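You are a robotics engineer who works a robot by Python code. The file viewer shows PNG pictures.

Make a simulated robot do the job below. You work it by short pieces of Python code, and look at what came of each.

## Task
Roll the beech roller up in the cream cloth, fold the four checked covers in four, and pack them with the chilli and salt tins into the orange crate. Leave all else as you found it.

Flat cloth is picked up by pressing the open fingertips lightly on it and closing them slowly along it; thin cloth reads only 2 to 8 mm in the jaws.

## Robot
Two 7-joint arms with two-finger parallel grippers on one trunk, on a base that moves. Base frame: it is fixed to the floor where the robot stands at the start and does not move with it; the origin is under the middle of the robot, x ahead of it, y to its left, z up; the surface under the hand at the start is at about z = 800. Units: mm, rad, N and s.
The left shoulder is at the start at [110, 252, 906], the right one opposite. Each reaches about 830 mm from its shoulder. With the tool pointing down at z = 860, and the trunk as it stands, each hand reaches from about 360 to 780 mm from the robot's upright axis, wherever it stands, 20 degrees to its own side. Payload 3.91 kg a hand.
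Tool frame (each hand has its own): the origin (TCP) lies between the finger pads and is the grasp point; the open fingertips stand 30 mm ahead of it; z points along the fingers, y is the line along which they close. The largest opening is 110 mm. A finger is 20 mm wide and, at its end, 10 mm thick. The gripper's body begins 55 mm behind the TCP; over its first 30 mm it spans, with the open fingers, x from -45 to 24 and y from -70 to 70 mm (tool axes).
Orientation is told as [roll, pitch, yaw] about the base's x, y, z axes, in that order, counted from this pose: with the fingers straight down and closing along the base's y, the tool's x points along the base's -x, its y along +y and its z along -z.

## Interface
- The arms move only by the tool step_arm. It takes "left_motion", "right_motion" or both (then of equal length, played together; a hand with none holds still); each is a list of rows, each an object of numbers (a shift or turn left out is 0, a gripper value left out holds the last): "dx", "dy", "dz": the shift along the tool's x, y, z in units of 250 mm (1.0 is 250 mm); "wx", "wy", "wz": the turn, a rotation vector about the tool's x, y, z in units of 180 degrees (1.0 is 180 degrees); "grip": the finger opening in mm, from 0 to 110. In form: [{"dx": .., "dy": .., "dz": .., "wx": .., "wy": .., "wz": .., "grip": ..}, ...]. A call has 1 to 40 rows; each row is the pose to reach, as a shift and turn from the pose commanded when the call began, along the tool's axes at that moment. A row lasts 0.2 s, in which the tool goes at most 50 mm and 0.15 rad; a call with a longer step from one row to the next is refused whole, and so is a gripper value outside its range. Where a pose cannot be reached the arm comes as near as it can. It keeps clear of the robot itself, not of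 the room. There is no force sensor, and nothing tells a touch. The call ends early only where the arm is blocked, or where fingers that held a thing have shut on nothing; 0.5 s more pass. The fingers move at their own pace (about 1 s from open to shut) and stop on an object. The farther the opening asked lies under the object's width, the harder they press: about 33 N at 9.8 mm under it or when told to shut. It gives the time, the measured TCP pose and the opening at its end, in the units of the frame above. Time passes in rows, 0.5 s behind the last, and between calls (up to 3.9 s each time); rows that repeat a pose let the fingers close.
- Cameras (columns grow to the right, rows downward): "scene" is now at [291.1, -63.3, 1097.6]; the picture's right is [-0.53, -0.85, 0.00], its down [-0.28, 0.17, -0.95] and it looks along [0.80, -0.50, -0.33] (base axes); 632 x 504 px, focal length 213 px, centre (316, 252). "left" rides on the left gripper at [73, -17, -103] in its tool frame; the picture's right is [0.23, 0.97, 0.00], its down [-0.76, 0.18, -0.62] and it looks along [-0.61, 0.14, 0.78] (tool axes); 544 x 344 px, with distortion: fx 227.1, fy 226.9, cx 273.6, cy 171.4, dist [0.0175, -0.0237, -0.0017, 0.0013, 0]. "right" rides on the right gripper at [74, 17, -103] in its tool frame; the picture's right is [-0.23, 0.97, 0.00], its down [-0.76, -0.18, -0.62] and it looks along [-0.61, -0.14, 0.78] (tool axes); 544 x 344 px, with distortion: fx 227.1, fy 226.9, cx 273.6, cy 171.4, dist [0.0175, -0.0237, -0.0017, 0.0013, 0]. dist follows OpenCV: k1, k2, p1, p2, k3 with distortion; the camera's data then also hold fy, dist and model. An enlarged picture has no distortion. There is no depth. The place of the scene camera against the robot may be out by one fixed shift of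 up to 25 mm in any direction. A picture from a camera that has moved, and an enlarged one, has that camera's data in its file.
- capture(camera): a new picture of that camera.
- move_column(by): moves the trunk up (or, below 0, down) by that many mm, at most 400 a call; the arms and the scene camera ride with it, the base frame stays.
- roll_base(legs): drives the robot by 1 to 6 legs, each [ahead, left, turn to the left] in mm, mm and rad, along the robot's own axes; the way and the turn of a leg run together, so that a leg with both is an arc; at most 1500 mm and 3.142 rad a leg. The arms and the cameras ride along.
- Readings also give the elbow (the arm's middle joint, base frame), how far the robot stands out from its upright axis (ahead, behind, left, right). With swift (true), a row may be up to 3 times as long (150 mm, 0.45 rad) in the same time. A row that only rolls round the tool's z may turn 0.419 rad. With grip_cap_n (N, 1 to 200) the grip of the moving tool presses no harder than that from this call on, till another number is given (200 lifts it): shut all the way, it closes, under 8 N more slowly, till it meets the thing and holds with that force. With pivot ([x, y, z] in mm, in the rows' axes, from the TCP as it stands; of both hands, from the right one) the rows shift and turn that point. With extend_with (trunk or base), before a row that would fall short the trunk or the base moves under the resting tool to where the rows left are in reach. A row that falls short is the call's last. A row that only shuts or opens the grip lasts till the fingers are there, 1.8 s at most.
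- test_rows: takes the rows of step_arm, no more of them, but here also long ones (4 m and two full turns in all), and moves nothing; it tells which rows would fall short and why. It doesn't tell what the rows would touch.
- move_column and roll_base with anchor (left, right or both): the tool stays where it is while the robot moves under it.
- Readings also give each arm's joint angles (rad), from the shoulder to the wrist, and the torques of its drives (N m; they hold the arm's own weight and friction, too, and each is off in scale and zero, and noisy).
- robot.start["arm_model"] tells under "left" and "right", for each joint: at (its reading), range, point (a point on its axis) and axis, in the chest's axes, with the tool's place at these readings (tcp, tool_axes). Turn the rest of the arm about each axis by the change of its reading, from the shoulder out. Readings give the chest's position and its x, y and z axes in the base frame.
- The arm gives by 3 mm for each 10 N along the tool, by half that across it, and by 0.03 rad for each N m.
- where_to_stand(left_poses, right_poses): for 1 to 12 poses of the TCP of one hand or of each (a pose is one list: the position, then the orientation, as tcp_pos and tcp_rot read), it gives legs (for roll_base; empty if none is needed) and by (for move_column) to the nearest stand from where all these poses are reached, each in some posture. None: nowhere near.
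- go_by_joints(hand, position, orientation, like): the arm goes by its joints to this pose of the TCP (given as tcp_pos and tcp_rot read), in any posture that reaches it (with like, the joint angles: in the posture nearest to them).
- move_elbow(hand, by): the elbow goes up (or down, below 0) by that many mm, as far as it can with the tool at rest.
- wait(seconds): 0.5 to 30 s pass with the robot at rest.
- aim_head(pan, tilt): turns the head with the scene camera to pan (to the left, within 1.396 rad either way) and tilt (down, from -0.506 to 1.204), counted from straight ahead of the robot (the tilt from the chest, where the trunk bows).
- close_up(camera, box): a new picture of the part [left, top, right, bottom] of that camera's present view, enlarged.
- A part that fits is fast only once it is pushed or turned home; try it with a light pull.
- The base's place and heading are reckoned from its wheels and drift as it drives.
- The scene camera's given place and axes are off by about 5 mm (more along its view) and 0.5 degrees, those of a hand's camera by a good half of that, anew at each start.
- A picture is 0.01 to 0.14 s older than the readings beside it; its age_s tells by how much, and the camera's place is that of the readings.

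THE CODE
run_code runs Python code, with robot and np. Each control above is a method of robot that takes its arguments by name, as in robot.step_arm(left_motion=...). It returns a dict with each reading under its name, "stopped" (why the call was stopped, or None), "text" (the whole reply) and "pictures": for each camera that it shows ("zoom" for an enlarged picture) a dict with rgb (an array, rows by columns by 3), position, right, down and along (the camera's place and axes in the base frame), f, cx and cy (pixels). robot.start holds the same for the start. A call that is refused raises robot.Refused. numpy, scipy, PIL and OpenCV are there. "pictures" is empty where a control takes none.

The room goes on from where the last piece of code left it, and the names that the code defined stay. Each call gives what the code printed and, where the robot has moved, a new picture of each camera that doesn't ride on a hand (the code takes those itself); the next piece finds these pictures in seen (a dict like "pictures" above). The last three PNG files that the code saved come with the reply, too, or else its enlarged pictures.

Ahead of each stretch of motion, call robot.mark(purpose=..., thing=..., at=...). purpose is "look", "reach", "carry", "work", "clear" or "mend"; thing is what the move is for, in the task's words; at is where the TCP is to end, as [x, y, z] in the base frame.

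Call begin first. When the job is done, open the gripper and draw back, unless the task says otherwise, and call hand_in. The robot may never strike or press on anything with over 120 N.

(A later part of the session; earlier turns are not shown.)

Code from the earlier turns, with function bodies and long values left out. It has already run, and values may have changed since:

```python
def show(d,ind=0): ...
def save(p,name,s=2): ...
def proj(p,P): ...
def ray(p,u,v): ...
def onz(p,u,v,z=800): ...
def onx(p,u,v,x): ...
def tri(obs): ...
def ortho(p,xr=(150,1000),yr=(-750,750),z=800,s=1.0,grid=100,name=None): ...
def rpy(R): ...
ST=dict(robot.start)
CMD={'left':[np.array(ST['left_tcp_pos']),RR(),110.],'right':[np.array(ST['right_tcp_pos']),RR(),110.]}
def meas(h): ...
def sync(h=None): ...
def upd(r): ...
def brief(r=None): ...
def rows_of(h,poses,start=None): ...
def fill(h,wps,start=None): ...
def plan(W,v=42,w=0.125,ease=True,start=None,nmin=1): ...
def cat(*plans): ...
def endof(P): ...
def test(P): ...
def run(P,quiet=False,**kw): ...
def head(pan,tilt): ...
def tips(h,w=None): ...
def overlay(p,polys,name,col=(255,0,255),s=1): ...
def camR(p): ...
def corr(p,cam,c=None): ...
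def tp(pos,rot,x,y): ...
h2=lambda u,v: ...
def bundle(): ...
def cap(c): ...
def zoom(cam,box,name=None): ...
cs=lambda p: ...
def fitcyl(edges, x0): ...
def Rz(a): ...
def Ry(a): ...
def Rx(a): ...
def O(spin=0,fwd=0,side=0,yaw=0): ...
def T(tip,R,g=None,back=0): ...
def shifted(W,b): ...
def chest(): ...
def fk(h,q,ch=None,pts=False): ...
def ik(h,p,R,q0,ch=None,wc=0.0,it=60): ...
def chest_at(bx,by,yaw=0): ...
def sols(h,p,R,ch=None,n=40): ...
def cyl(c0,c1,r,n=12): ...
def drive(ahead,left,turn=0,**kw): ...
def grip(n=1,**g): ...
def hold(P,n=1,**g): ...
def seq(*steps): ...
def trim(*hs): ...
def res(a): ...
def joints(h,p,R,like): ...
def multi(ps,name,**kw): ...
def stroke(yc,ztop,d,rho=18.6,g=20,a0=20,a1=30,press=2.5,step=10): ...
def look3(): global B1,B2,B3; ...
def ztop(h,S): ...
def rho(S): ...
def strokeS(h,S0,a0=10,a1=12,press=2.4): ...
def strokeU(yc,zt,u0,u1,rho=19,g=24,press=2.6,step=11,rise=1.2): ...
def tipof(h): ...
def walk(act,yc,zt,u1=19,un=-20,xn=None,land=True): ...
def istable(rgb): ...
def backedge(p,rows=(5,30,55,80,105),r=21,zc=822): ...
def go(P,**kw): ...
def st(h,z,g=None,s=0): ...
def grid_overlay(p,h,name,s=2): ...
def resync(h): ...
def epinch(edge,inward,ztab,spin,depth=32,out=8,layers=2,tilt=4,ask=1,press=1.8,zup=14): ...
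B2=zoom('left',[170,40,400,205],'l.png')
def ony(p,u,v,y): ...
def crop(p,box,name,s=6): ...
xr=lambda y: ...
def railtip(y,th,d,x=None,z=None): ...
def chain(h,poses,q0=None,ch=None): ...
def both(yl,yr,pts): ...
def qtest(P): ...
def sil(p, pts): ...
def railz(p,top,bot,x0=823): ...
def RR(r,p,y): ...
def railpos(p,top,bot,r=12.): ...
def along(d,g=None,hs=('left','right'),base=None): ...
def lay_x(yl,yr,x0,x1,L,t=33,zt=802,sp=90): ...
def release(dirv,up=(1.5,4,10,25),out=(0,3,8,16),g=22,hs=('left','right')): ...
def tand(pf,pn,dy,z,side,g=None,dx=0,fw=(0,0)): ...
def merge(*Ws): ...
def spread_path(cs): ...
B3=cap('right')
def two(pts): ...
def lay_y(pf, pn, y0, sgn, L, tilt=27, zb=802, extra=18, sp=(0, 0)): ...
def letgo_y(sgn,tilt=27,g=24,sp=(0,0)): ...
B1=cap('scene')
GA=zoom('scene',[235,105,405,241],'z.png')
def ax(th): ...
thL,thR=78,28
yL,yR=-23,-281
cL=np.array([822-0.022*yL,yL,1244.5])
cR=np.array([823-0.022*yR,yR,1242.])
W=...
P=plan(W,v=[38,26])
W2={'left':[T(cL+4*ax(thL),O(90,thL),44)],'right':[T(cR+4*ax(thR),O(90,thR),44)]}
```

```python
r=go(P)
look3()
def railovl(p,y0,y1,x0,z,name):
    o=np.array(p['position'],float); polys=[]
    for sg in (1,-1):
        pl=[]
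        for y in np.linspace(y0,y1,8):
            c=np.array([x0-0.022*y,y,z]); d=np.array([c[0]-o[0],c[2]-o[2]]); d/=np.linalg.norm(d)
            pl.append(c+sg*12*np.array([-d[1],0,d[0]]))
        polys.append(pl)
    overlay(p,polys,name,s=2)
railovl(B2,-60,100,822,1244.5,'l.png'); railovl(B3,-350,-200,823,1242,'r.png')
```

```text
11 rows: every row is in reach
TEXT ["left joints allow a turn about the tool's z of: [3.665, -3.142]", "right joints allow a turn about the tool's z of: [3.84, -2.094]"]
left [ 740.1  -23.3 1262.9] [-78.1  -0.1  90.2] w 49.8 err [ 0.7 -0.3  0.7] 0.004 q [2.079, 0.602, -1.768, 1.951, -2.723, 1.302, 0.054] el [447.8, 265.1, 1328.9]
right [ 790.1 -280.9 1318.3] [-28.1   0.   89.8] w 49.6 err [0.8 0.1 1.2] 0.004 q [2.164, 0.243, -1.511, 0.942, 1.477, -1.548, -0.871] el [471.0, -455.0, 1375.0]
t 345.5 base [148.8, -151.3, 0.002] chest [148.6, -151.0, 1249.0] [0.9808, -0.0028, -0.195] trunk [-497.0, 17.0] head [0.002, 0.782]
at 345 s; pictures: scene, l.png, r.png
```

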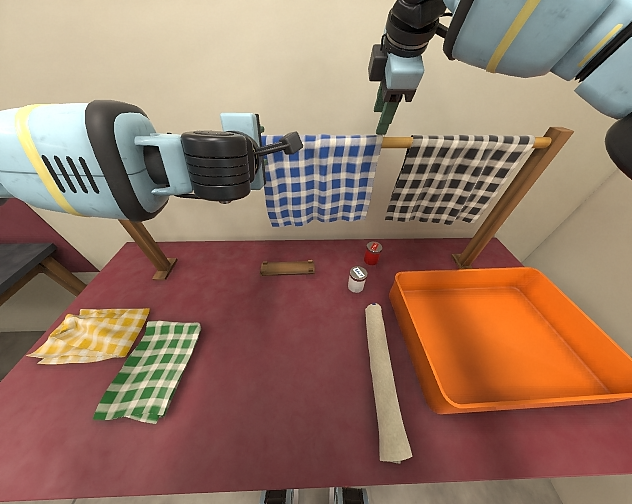

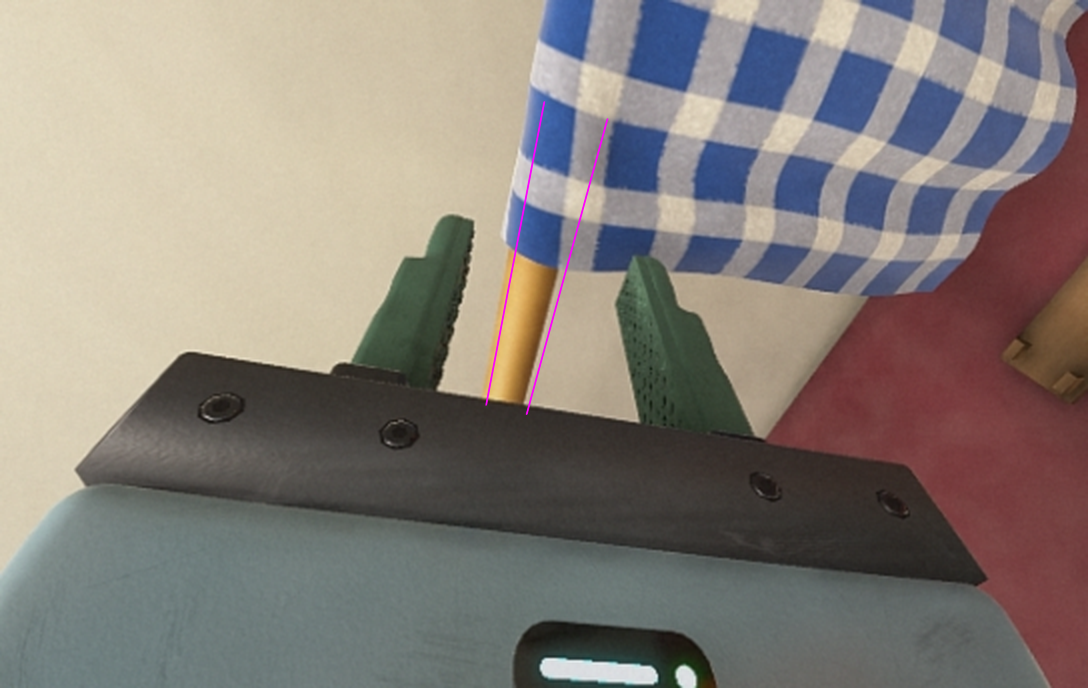

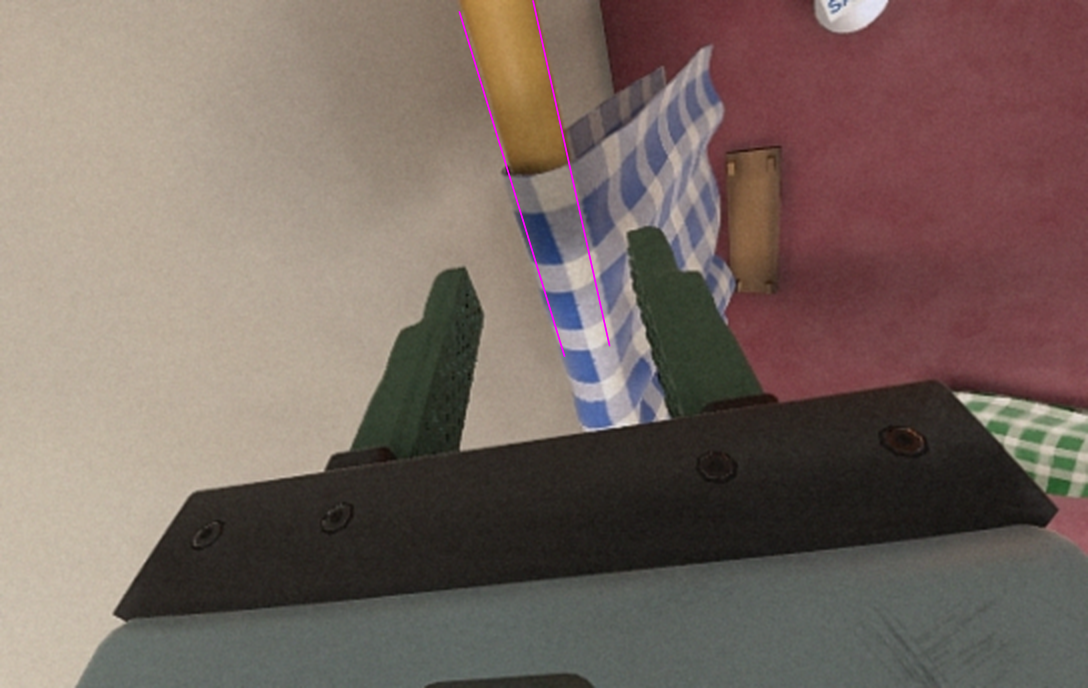

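```python
def onrail(p,u,v,x0,z,r=13.5):
    o=np.array(p['position'],float); d=ray(p,u,v); d=d[1] if isinstance(d,tuple) else d
    o2=np.array([o[0]+0.022*o[1]-x0,o[2]-z]); d2=np.array([d[0]+0.022*d[1],d[2]])
    A,B,C=d2@d2,2*o2@d2,o2@o2-r*r
    t=(-B-np.sqrt(max(B*B-4*A*C,0)))/(2*A); return o+t*d
eL=onrail(B2,*h2(533,261),822,1246.5); eR=onrail(B3,*h2(540,174),823,1242); print(eL,eR)
def railgrab(cL,cR,thL,thR,depth=4):
    trim('left','right')
    W={'left':[T(cL-20*ax(thL),O(90,thL),46),T(cL+depth*ax(thL),O(90,thL),42)],'right':[T(cR-20*ax(thR),O(90,thR),46),T(cR+depth*ax(thR),O(90,thR),42)]}
    P=plan(W,v=[22,13]); e=endof(P)
    P2={h:[(e[h][0].copy(),e[h][1],0.)]+[(e[h][0]+e[h][1][:,2]*x,e[h][1],0.) for x in (-3,-7,-10.5,-13.5,-16,-18.5,-21,-23,-25,-27,-29,-31,-33)] for h in e}
    return P,P2
yL,yR=round(eL[1]-14),round(eR[1]+14); print(yL,yR)
if abs(yL+23)<8 and abs(yR+281)<8:
    cL=np.array([822-0.022*yL,yL,1246.3]); cR=np.array([823-0.022*yR,yR,1242.])
    P,P2=railgrab(cL,cR,thL,thR,depth=5)
    r=go(P)
    robot.mark(purpose='work',thing='blue checked cover',at=[765,yL,1258])
    r=run(P2,grip_cap_n=8)
    look3()
```

```text
[ 809.6   -3.9 1251.6] [ 822.1 -297.4 1253.2]
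-18 -283
5 rows: every row is in reach
TEXT ["left joints allow a turn about the tool's z of: [3.665, -3.142]", "right joints allow a turn about the tool's z of: [3.84, -2.094]"]
left [ 797.4  -17.4 1251.2] [-78.   -0.1  90.3] w 41.8 err [-0.5  0.6 -0.3] 0.006 q [2.044, 0.55, -1.792, 1.733, -2.745, 1.141, 0.024] el [459.9, 248.9, 1318.1]
right [ 817.1 -283.2 1264.5] [-28.1   0.   89.7] w 42.4 err [-0.4 -0.2  0.4] 0.005 q [2.077, 0.227, -1.525, 0.897, 1.426, -1.463, -0.894] el [483.0, -449.0, 1344.9]
t 347.1 base [148.8, -151.3, 0.002] chest [149.0, -150.9, 1248.2] [0.98, -0.0028, -0.199] trunk [-497.0, 17.0] head [0.002, 0.782]
STOPPED stopped in row 8 (right hand): the held thing left the tool; the commanded pose is now the measured one
TEXT ["left joints allow a turn about the tool's z of: [3.665, -3.316]", "right joints allow a turn about the tool's z of: [3.84, -2.094]", 'stopped in row 8 (right hand): the held thing left the tool; the commanded pose is now the measured one']
left [ 777.8  -17.4 1256. ] [-78.1   0.1  90.2] w 13.0 err [12.1  0.6 -2.4] 0.005 q [2.056, 0.576, -1.78, 1.813, -2.738, 1.194, 0.033] el [455.1, 257.0, 1320.9]
right [ 807.3 -282.6 1282.4] [-28.3   0.2  90. ] w 13.8 err [  5.3   0.4 -10.8] 0.007 q [2.103, 0.241, -1.51, 0.932, 1.431, -1.496, -0.883] el [480.1, -454.0, 1353.0]
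t 350.1 base [148.8, -151.3, 0.002] chest [149.1, -150.9, 1248.2] [0.98, -0.0028, -0.1991] trunk [-497.0, 18.0] head [0.002, 0.782]
Traceback (most recent call last):
  File "code161", line 19, in <module>
    r=run(P2,grip_cap_n=8)
  File "code6", line 87, in run
    brief(r); raise RuntimeError('stopped')
              ^^^^^^^^^^^^^^^^^^^^^^^^^^^^^
RuntimeError: stopped
at 350 s; pictures: scene
```

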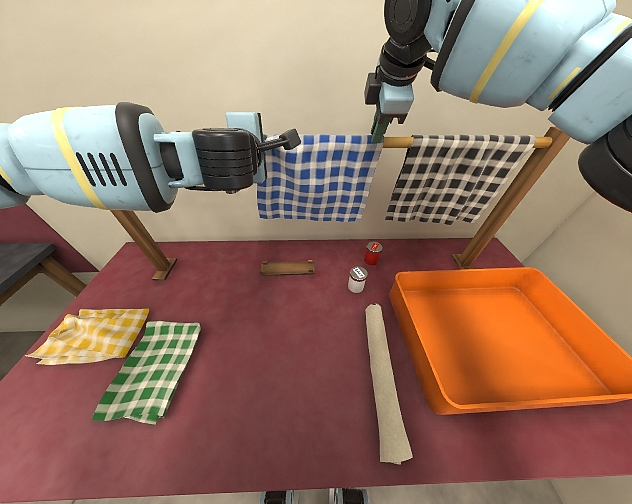

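```python
look3()
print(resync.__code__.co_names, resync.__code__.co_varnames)
print(CMD['left'][2],CMD['right'][2])
```

```text
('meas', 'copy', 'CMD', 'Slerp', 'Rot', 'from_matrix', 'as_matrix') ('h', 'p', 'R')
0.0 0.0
at 352 s; pictures: l.png, r.png
```

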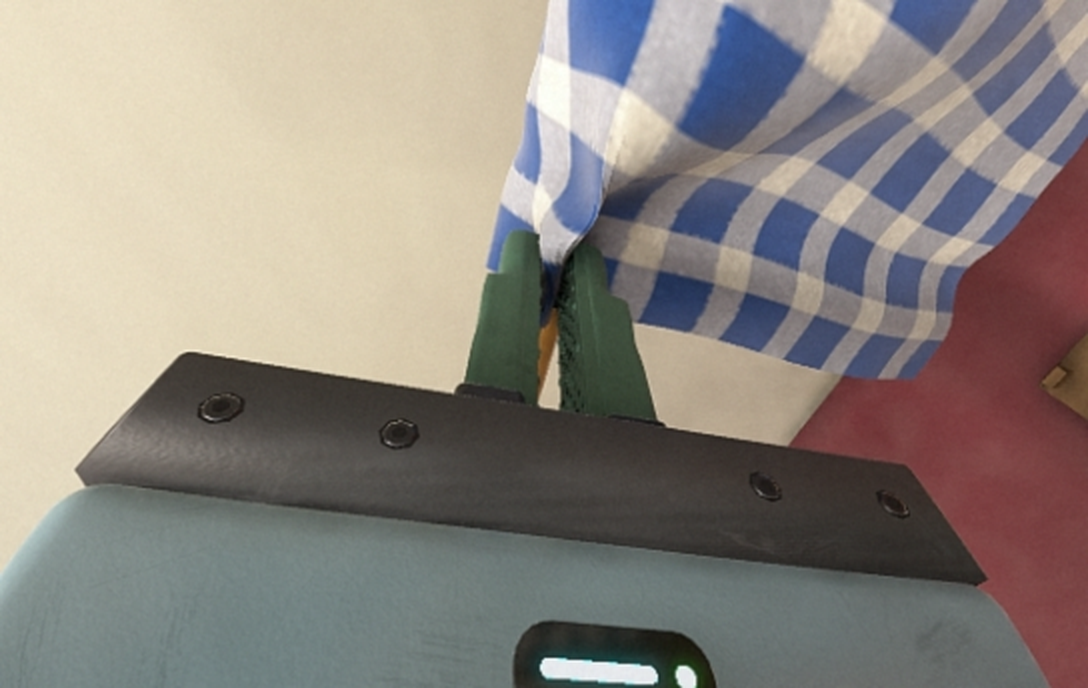

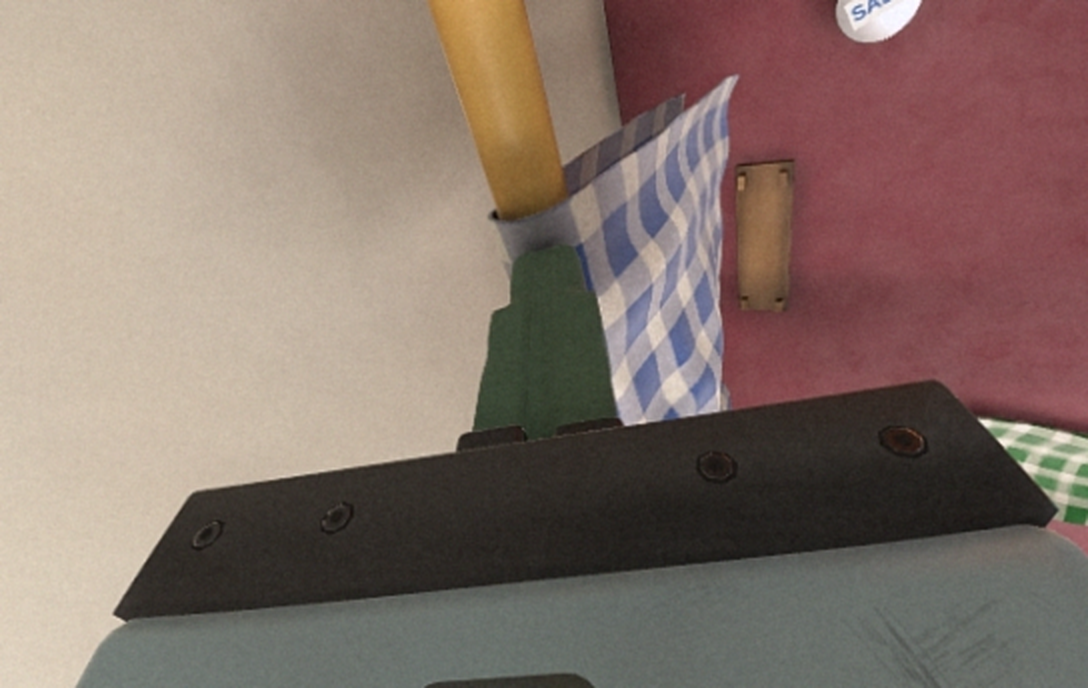

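```python
resync('left'); resync('right')
cl=CMD['left']; cr=CMD['right']
robot.mark(purpose='mend',thing='blue checked cover',at=(cR+2*ax(thR)-30*ax(thR)).round().tolist())
Rr=O(90,thR)
P={'left':[(cl[0]-cl[1][:,2]*x,cl[1],0.) for x in (1,2,3,4,5,5,5)],
   'right':[T(cR+d*ax(thR),Rr,42.) for d in (-17,-18,-18,-12,-5,1,3)]}
r=run(P,grip_cap_n=16)
look3()
```

```text
TEXT ["left joints allow a turn about the tool's z of: [3.665, -3.316]", "right joints allow a turn about the tool's z of: [3.84, -2.094]"]
left [ 772.2  -17.7 1259. ] [-78.7   0.4  90. ] w 3.6 err [-0.7 -0.3  2. ] 0.013 q [2.058, 0.586, -1.775, 1.838, -2.749, 1.204, 0.042] el [452.8, 259.9, 1321.1]
right [ 816.6 -283.6 1265.5] [-27.9   0.1  90. ] w 41.6 err [ 0.  -0.6 -0.3] 0.003 q [2.072, 0.223, -1.51, 0.892, 1.417, -1.473, -0.906] el [483.9, -448.9, 1344.1]
t 354.3 base [148.8, -151.3, 0.002] chest [148.7, -151.0, 1248.2] [0.98, -0.0027, -0.1988] trunk [-497.0, 18.0] head [0.002, 0.782]
at 354 s; pictures: scene, l.png, r.png
```

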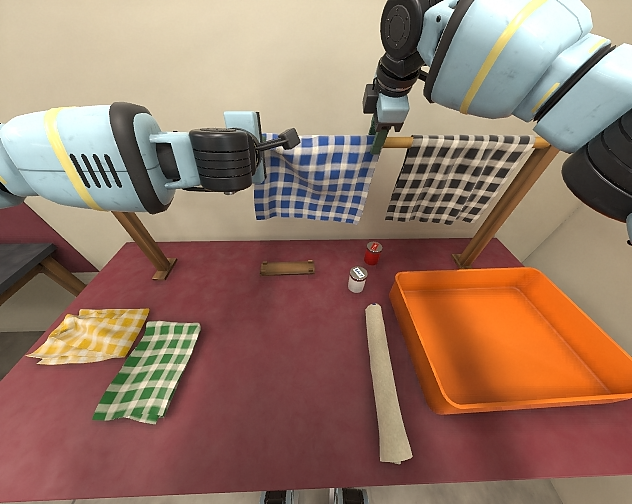

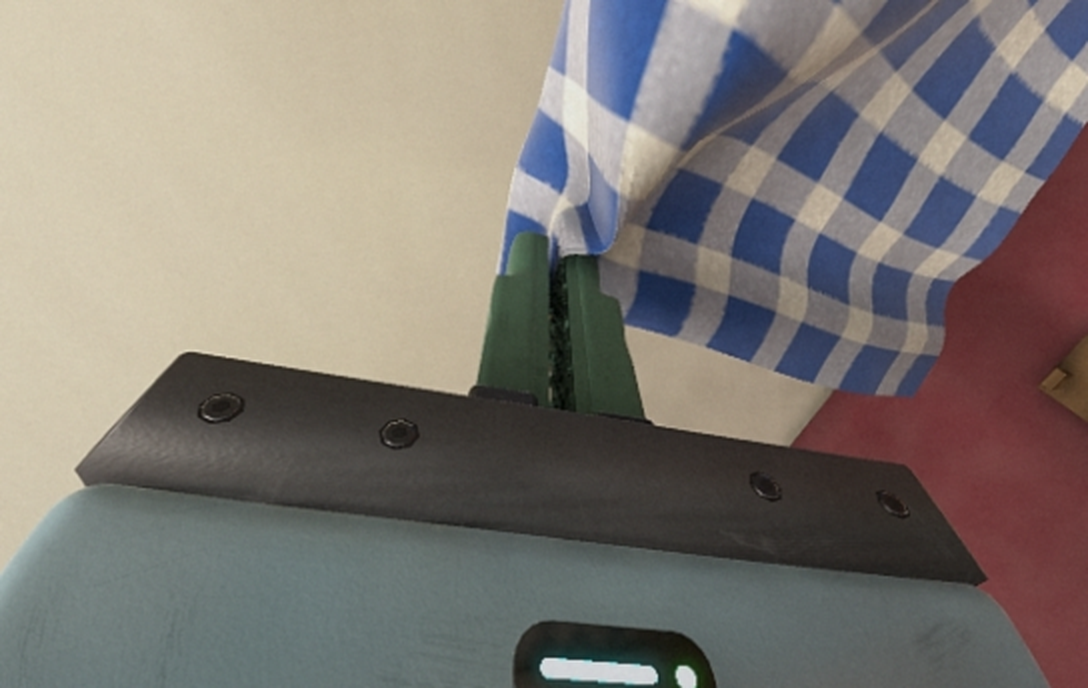

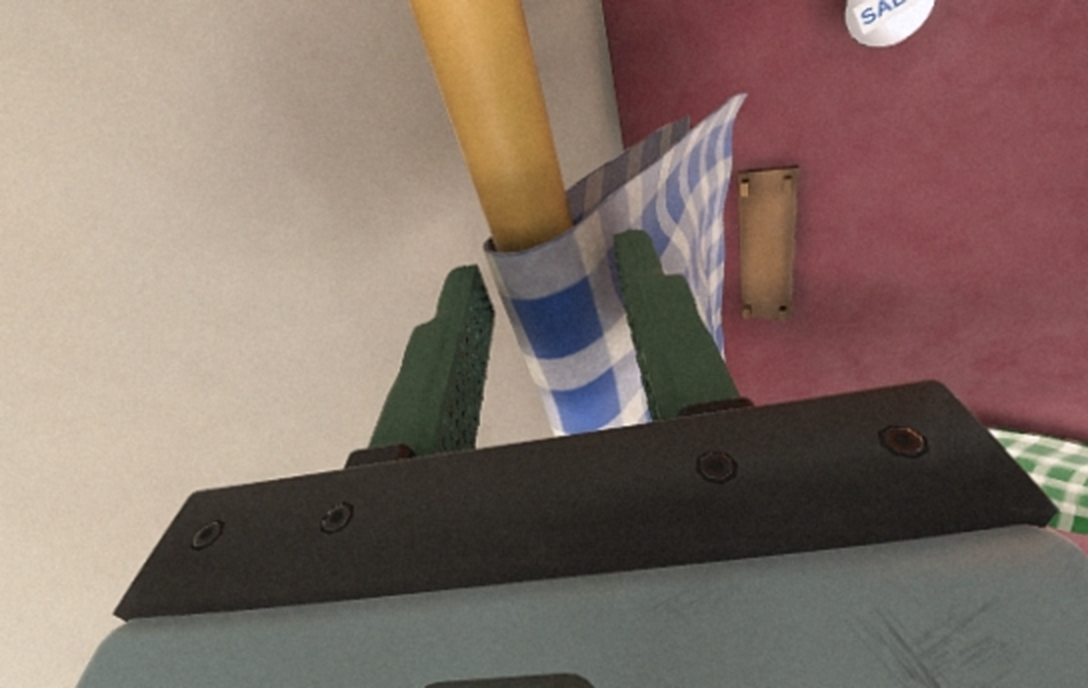

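```python
for uv in [(588,290),(601,338),(515,302),(617,275),(540,250)]:
    q=onrail(B3,*h2(*uv),823,1242,14); c=np.array([823-0.022*q[1],1242])
    print(uv,q.round(1),round(np.degrees(np.arctan2(c[0]-q[0],q[2]-c[1]))))
GA=zoom('scene',[235,115,405,251],'z.png')
for nm,(u,v) in dict(BL=(255,219),BR=(358,223)).items(): print(nm,onx(B1,u,v,812).round(0))
```

```text
(588, 290) [ 815.2 -278.8 1240.7] 95
(601, 338) [ 815.  -258.3 1239. ] 102
(515, 302) [ 831.7 -283.2 1255.8] -10
(617, 275) [ 809.  -279.2 1232.1] 116
(540, 250) [ 820.3 -299.2 1252.5] 41
BL [ 812.   35. 1037.]
BR [ 812. -272. 1026.]
at 354 s; pictures: z.png
```

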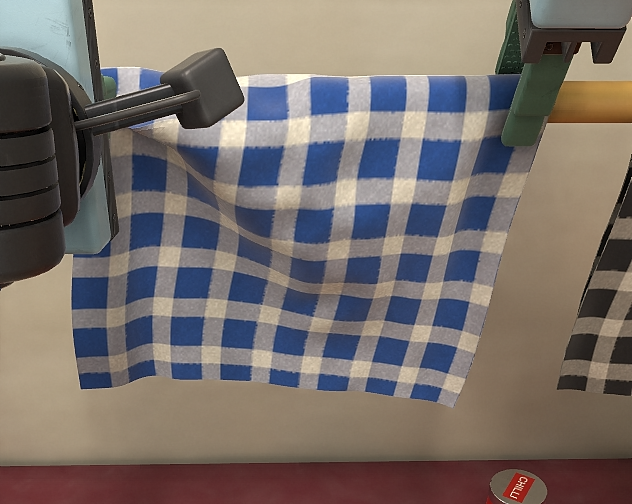

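```python
thR=74
P={'right':[T(cR+3*ax(t),O(90,t),42.) for t in np.linspace(28,thR,8)[1:]]}
r=go(P)
e=CMD['right']
P2={'right':[(e[0].copy(),e[1],0.)]+[(e[0]+e[1][:,2]*x,e[1],0.) for x in (-3,-6,-8.5,-10.5,-12,-13.5,-15,-16.5,-18,-19.5,-21,-23,-25)]}
robot.mark(purpose='work',thing='blue checked cover',at=P2['right'][-1][0].round().tolist())
try: r=run(P2,grip_cap_n=16)
except RuntimeError: resync('right')
look3()
```

```text
7 rows: every row is in reach
TEXT ["right joints allow a turn about the tool's z of: [4.538, -3.491]"]
left [ 772.   -18.  1258.4] [-78.6   0.4  90. ] w 3.6 err [-0.9 -0.6  1.4] 0.012 q [2.053, 0.585, -1.777, 1.836, -2.751, 1.204, 0.044] el [452.9, 258.9, 1321.0]
right [ 803.  -283.5 1248.6] [-74.2  -0.2  90. ] w 41.6 err [-0.3 -0.5 -0.8] 0.005 q [1.974, 0.538, -1.682, 1.679, 0.468, -1.138, -0.099] el [462.0, -548.2, 1303.1]
t 356.3 base [148.8, -151.3, 0.002] chest [147.8, -150.7, 1248.6] [0.9808, -0.0028, -0.1952] trunk [-497.0, 18.0] head [0.002, 0.782]
TEXT ["right joints allow a turn about the tool's z of: [4.538, -3.665]"]
left [ 771.7  -18.2 1258. ] [-78.5   0.4  90. ] w 3.4 err [-1.2 -0.8  1. ] 0.010 q [2.053, 0.585, -1.778, 1.836, -2.749, 1.204, 0.044] el [452.9, 258.9, 1321.0]
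right [ 779.  -284.2 1256.9] [-73.9  -0.2  90.2] w 2.8 err [-0.2 -1.2  0.6] 0.005 q [1.991, 0.574, -1.665, 1.777, 0.487, -1.199, -0.096] el [456.1, -559.0, 1307.1]
t 360.6 base [148.8, -151.3, 0.002] chest [147.8, -150.9, 1248.6] [0.9807, -0.0027, -0.1954] trunk [-497.0, 18.0] head [0.002, 0.782]
at 361 s; pictures: scene, l.png, r.png
```

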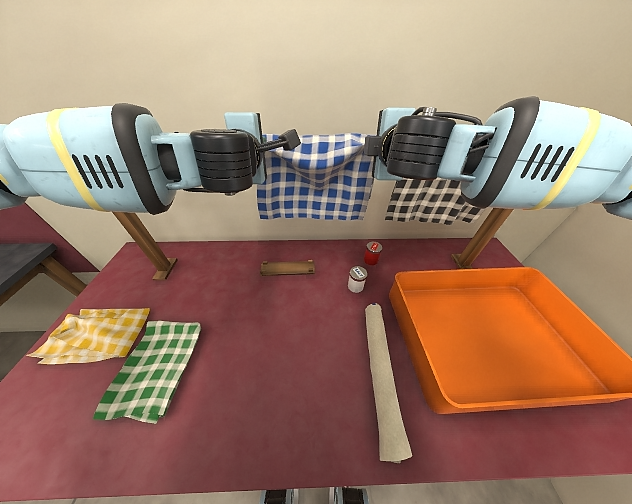

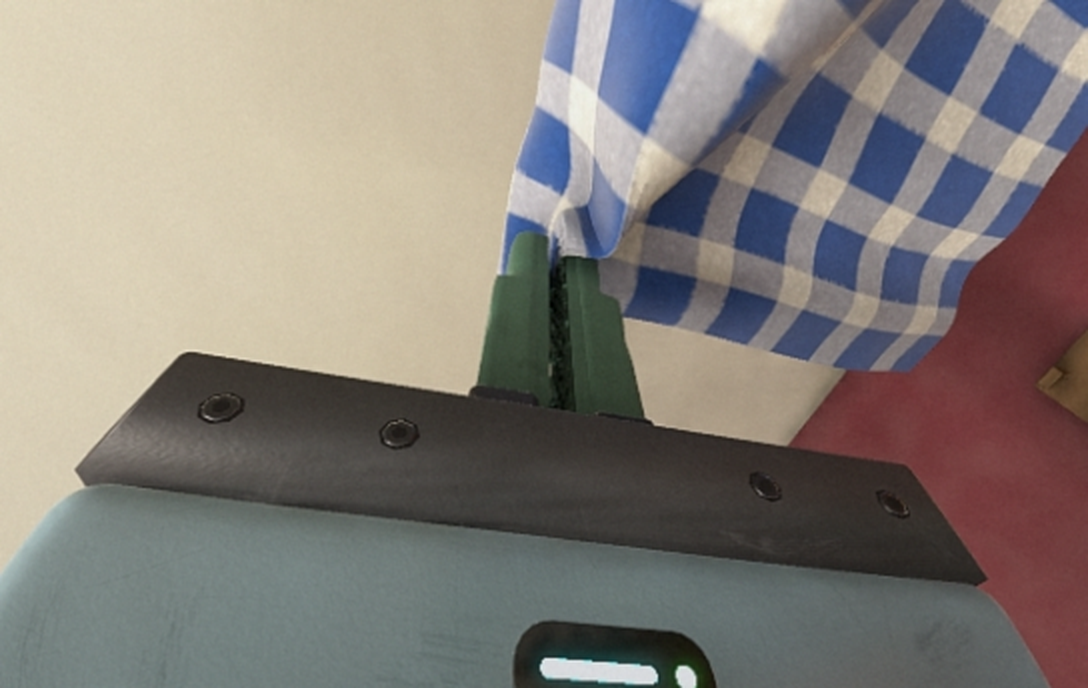

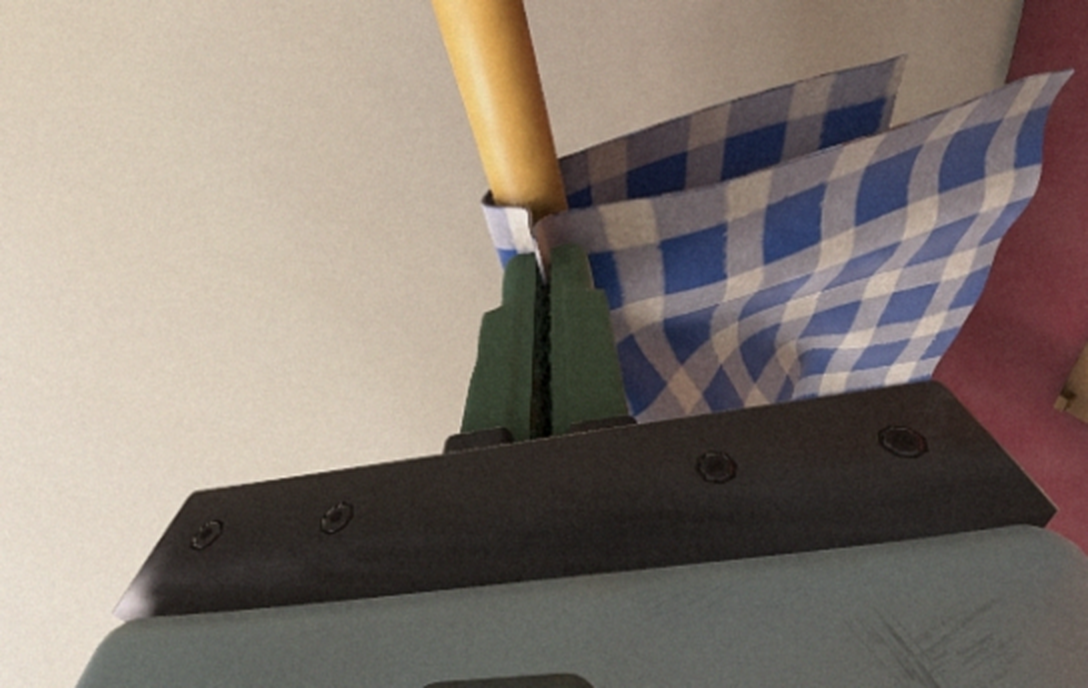

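```python
robot.mark(purpose='carry',thing='blue checked cover',at=[665,22,1095])
Wp={'left':[T([745,-15,1254],O(90,70)),T([612,2,1208],O(90,42)),T([680,22,1065],O(90,33))],
    'right':[T([750,-281,1252],O(90,68)),T([614,-266,1206],O(90,42)),T([681,-247,1063],O(90,33))]}
r=go(plan(Wp,v=[22,30,26]))
look3()
GA=zoom('scene',[215,170,415,330],'z.png')
```

```text
15 rows: every row is in reach
TEXT ["left joints allow a turn about the tool's z of: [2.967, -3.84]", "right joints allow a turn about the tool's z of: [3.84, -3.142]"]
left [ 663.3   21.8 1089.9] [-33.2  -0.1  90. ] w 3.2 err [-0.4 -0.2 -0.3] 0.004 q [1.955, 0.731, -1.782, 1.995, -2.054, 1.283, -0.201] el [434.1, 301.0, 1286.9]
right [ 665.3 -247.6 1087.8] [-33.3  -0.1  89.9] w 2.8 err [ 0.6 -0.6 -0.4] 0.006 q [1.864, 0.515, -1.676, 1.895, 1.051, -1.391, -0.122] el [471.0, -542.0, 1270.0]
t 364.6 base [148.8, -151.3, 0.002] chest [148.7, -150.8, 1248.4] [0.9803, -0.0028, -0.1977] trunk [-497.0, 18.0] head [0.002, 0.782]
at 366 s; pictures: scene, l.png, r.png, z.png
```

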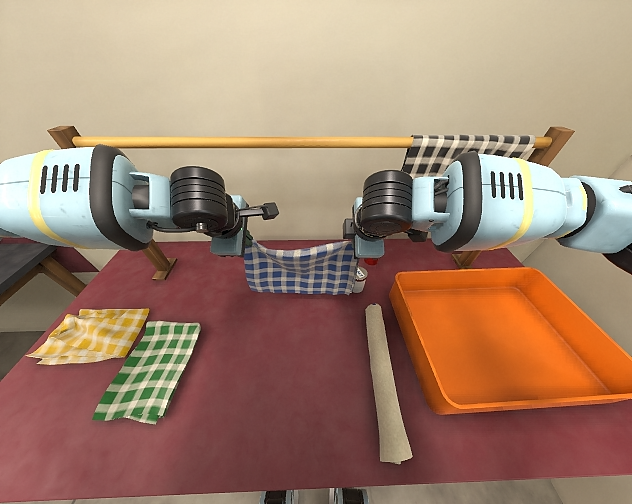

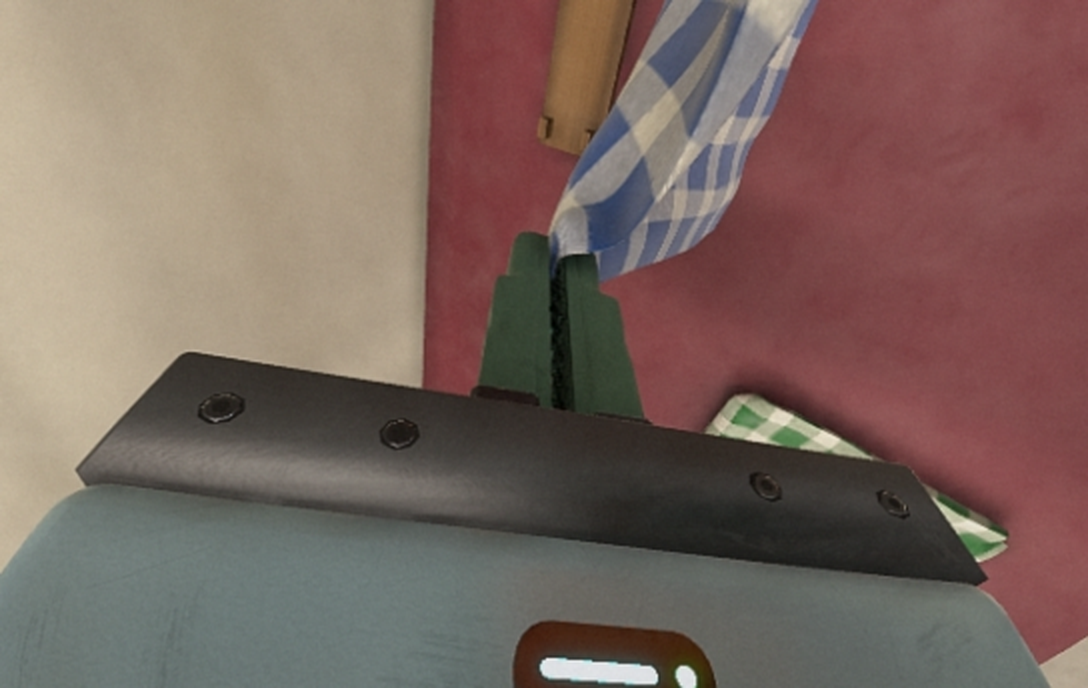

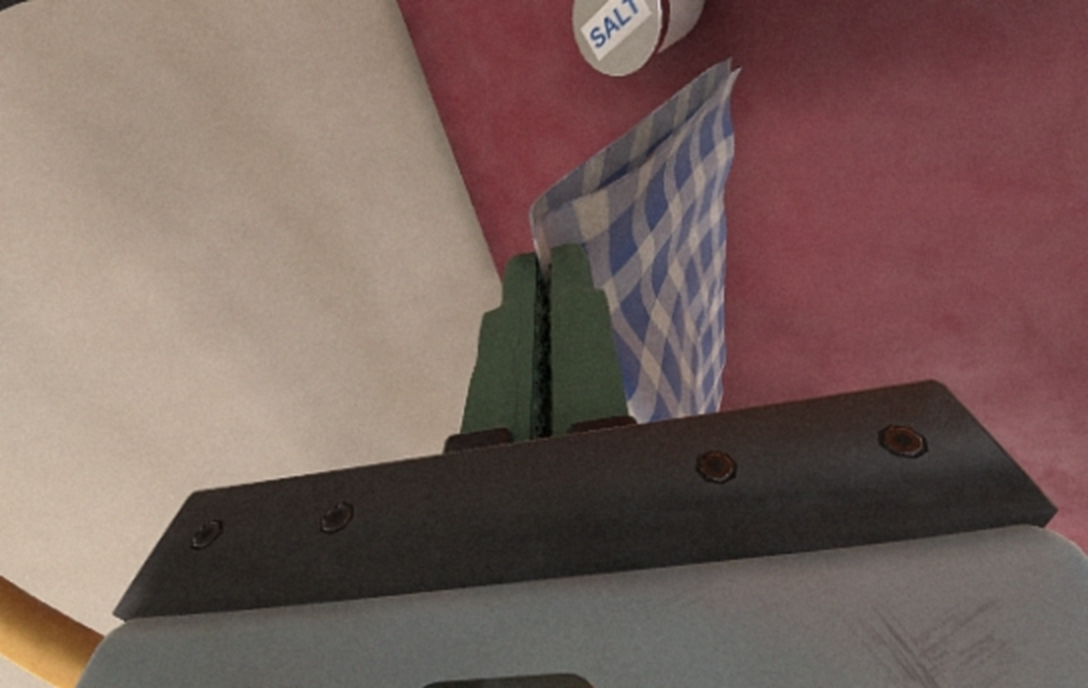

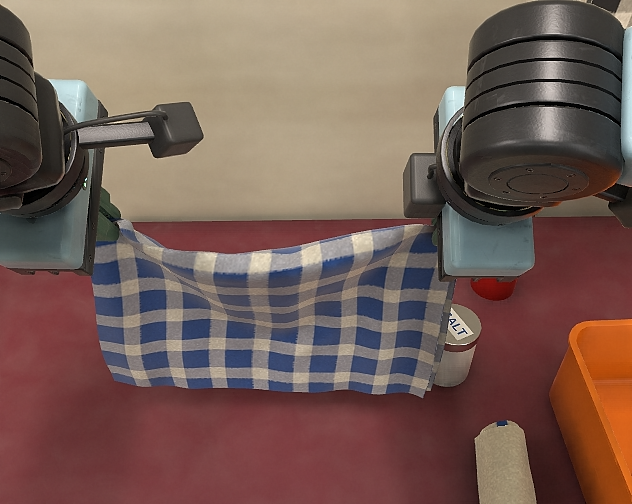

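```python
robot.mark(purpose='work',thing='blue checked cover',at=[426,30,840])
Wl=lay_x(30,-247,686,441,224,zt=803)
r=go(plan(Wl,v=[16,22,26,26,20]))
look3()
GA=zoom('scene',[230,285,400,421],'z.png')
```

```text
17 rows: left hand would fall short: row 15, 16, 17 (row 15: joint 3, 5 at its end (1 is at the shoulder); short by 11.0 mm and 0.0 rad; another posture of the arm reaches the last pose; with extend_with the robot looks for a place from which the rows are in reach)
Traceback (most recent call last):
  File "code167", line 3, in <module>
    r=go(plan(Wl,v=[16,22,26,26,20]))
  File "code71", line 4, in go
    if r is None or 'short' in r['text']: raise RuntimeError('test failed, nothing moved')
                                          ^^^^^^^^^^^^^^^^^^^^^^^^^^^^^^^^^^^^^^^^^^^^^^^^
RuntimeError: test failed, nothing moved
at 366 s; pictures: scene
```

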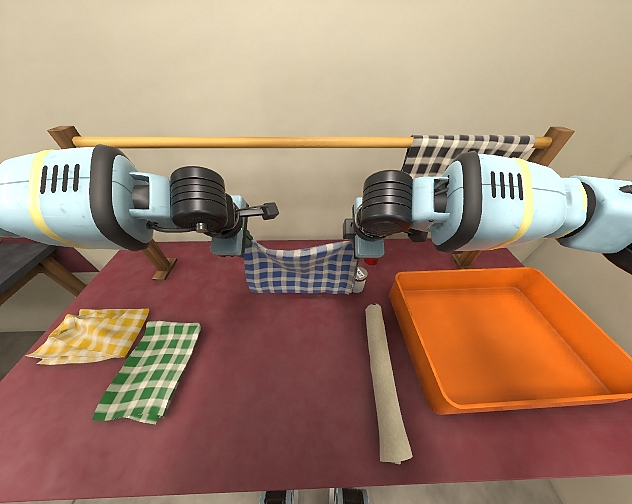

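```python
def lay_x(yl,yr,x0,x1,L,tl=33,tr=33,sdl=0,zl=803,zr=801):
    pts=[(x0,L+22),(x0-45,L-4),(x0-0.5*(x0-x1),0.68*L),(x1+50,70),(x1,13)]
    return {'left':[T([x,yl,zl+z],O(90,tl,sdl*k)) for (x,z),k in zip(pts,(0,.3,.7,1,1))],'right':[T([x,yr,zr+z],O(90,tr)) for x,z in pts]}
for tl,sd in [(29,0),(26,0),(33,10),(30,8)]:
    Wl=lay_x(30,-247,686,441,224,tl=tl,sdl=sd)
    P=plan(Wl,v=[16,22,26,26,20]); e=endof(P)
    P1={h:[(e[h][0]+np.array([-o,0,u]),e[h][1],22.) for o,u in zip((0,3,8,16),(1.5,4,10,25))] for h in e}
    print(tl,sd,qtest(cat(P,P1))[:120])
```

```text
29 0 every row is in reach
26 0 every row is in reach
33 10 every row is in reach
30 8 every row is in reach
at 367 s; pictures: scene
```

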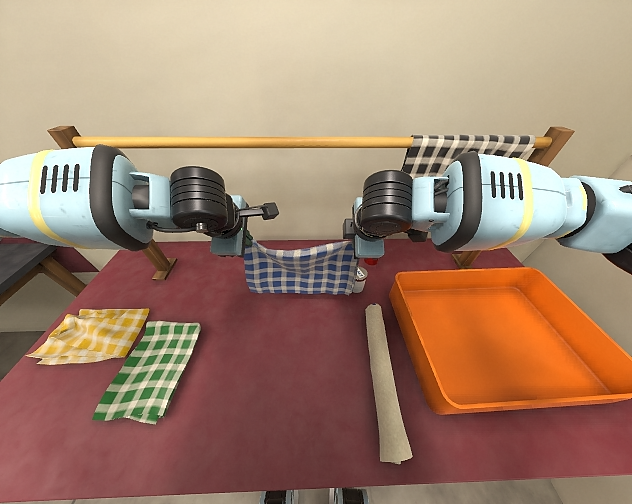

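```python
Wl=lay_x(30,-247,686,441,224,tl=29)
r=go(plan(Wl,v=[16,22,26,26,20]))
look3()
GA=zoom('scene',[220,285,390,421],'z.png')
```

```text
17 rows: every row is in reach
TEXT ["left joints allow a turn about the tool's z of: [0.0, 0.0]", "right joints allow a turn about the tool's z of: [3.665, -4.014]"]
left [426.7  28.1 842.7] [-28.9  -0.2  90.1] w 3.4 err [ 0.2 -1.9  0.5] 0.004 q [1.7, 0.445, -2.564, 2.374, -2.866, 1.347, 0.84] el [475.0, 229.0, 1197.2]
right [ 425.3 -247.6  838.7] [-33.3   0.2  90.1] w 2.8 err [ 0.6 -0.6 -0.5] 0.006 q [1.321, 0.414, -2.142, 2.257, 0.248, -1.63, 0.546] el [444.0, -514.0, 1092.0]
t 370.8 base [148.8, -151.2, 0.002] chest [149.3, -150.7, 1247.6] [0.9798, -0.0028, -0.2001] trunk [-497.0, 18.0] head [0.002, 0.782]
at 371 s; pictures: scene, l.png, r.png, z.png
```

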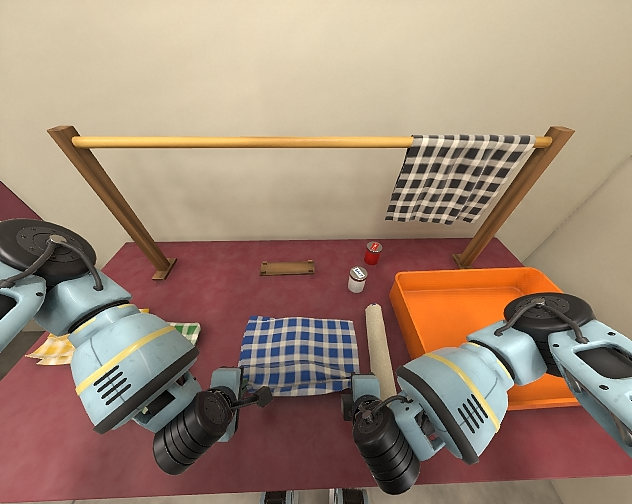

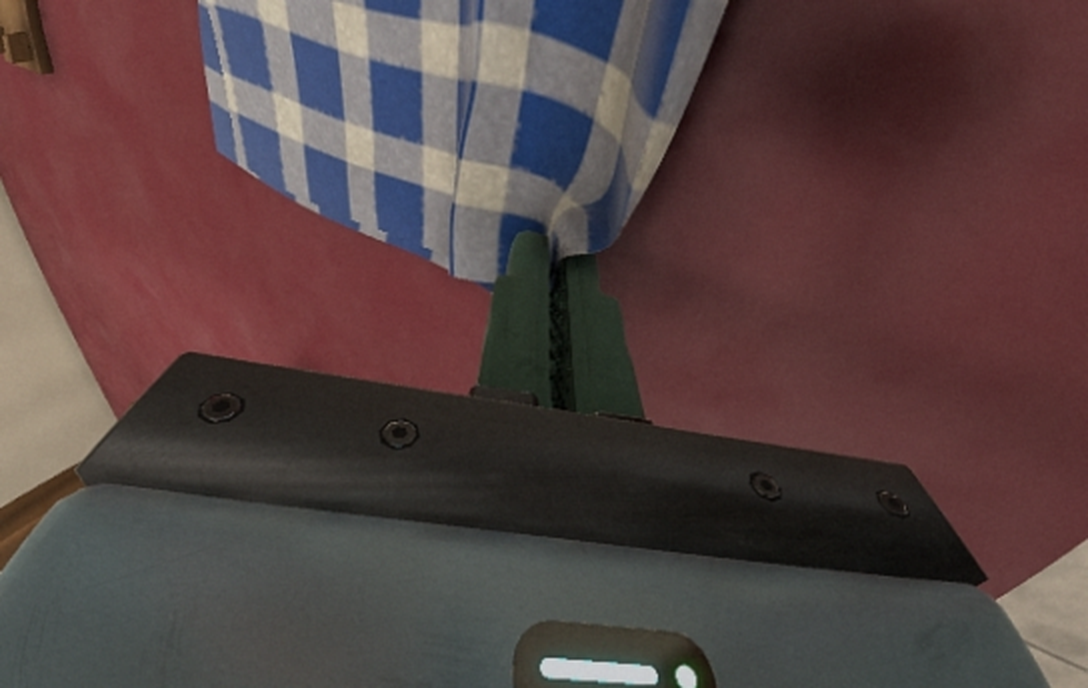

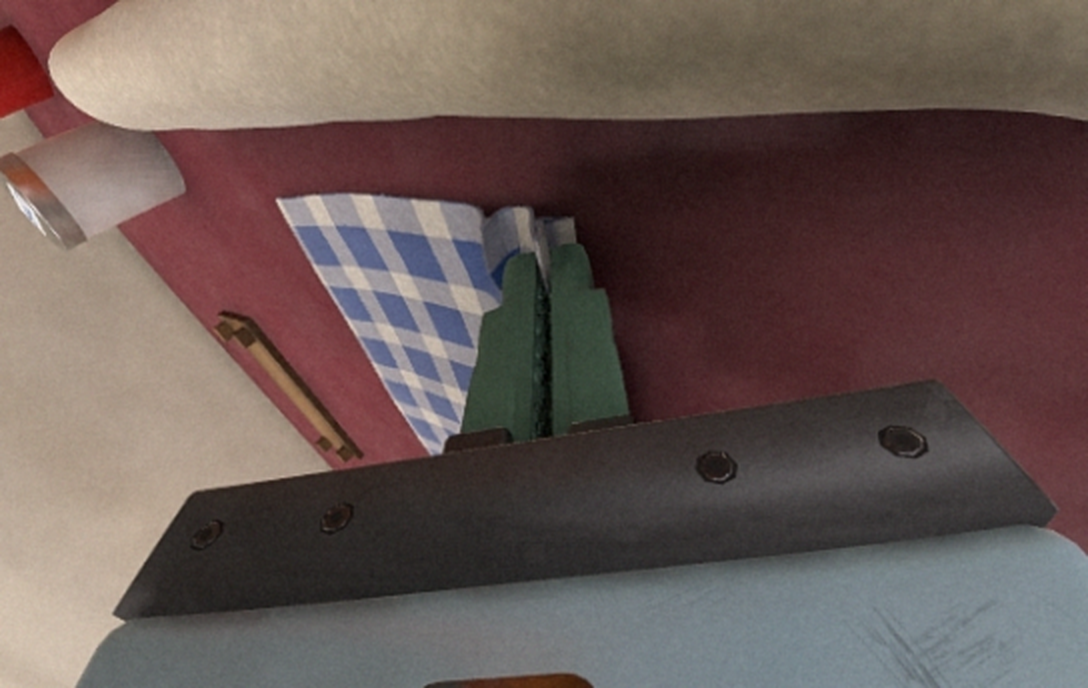

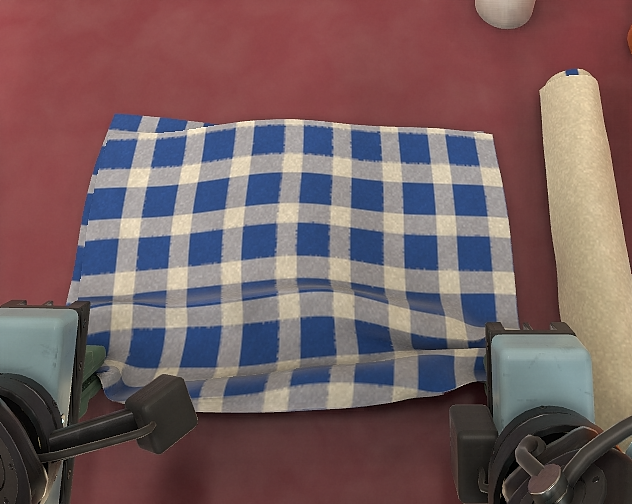

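```python
W={'left':[T([413,30,818],O(90,22,3))],'right':[T([413,-247,816],O(90,30))]}
r=go(plan(W,v=10))
look3()
GA=zoom('scene',[220,300,390,436],'z.png')
```

```text
4 rows: every row is in reach
TEXT ["left joints allow a turn about the tool's z of: [3.84, -2.967]", "right joints allow a turn about the tool's z of: [3.491, -4.014]"]
left [401.4  27.8 845.8] [-22.1  -2.8  90.1] w 3.2 err [-0.4 -0.7  0. ] 0.004 q [1.634, 0.515, -2.45, 2.407, -2.728, 1.375, 0.691] el [463.0, 246.9, 1180.9]
right [ 399.5 -247.7  841. ] [-30.1   0.   90.1] w 2.8 err [ 1.5 -0.7 -1. ] 0.003 q [1.295, 0.408, -2.142, 2.304, 0.276, -1.662, 0.562] el [441.0, -513.1, 1086.0]
t 372.3 base [148.8, -151.3, 0.002] chest [148.9, -150.7, 1248.2] [0.9802, -0.0028, -0.1979] trunk [-497.0, 18.0] head [0.002, 0.782]
at 374 s; pictures: scene, l.png, r.png, z.png
```

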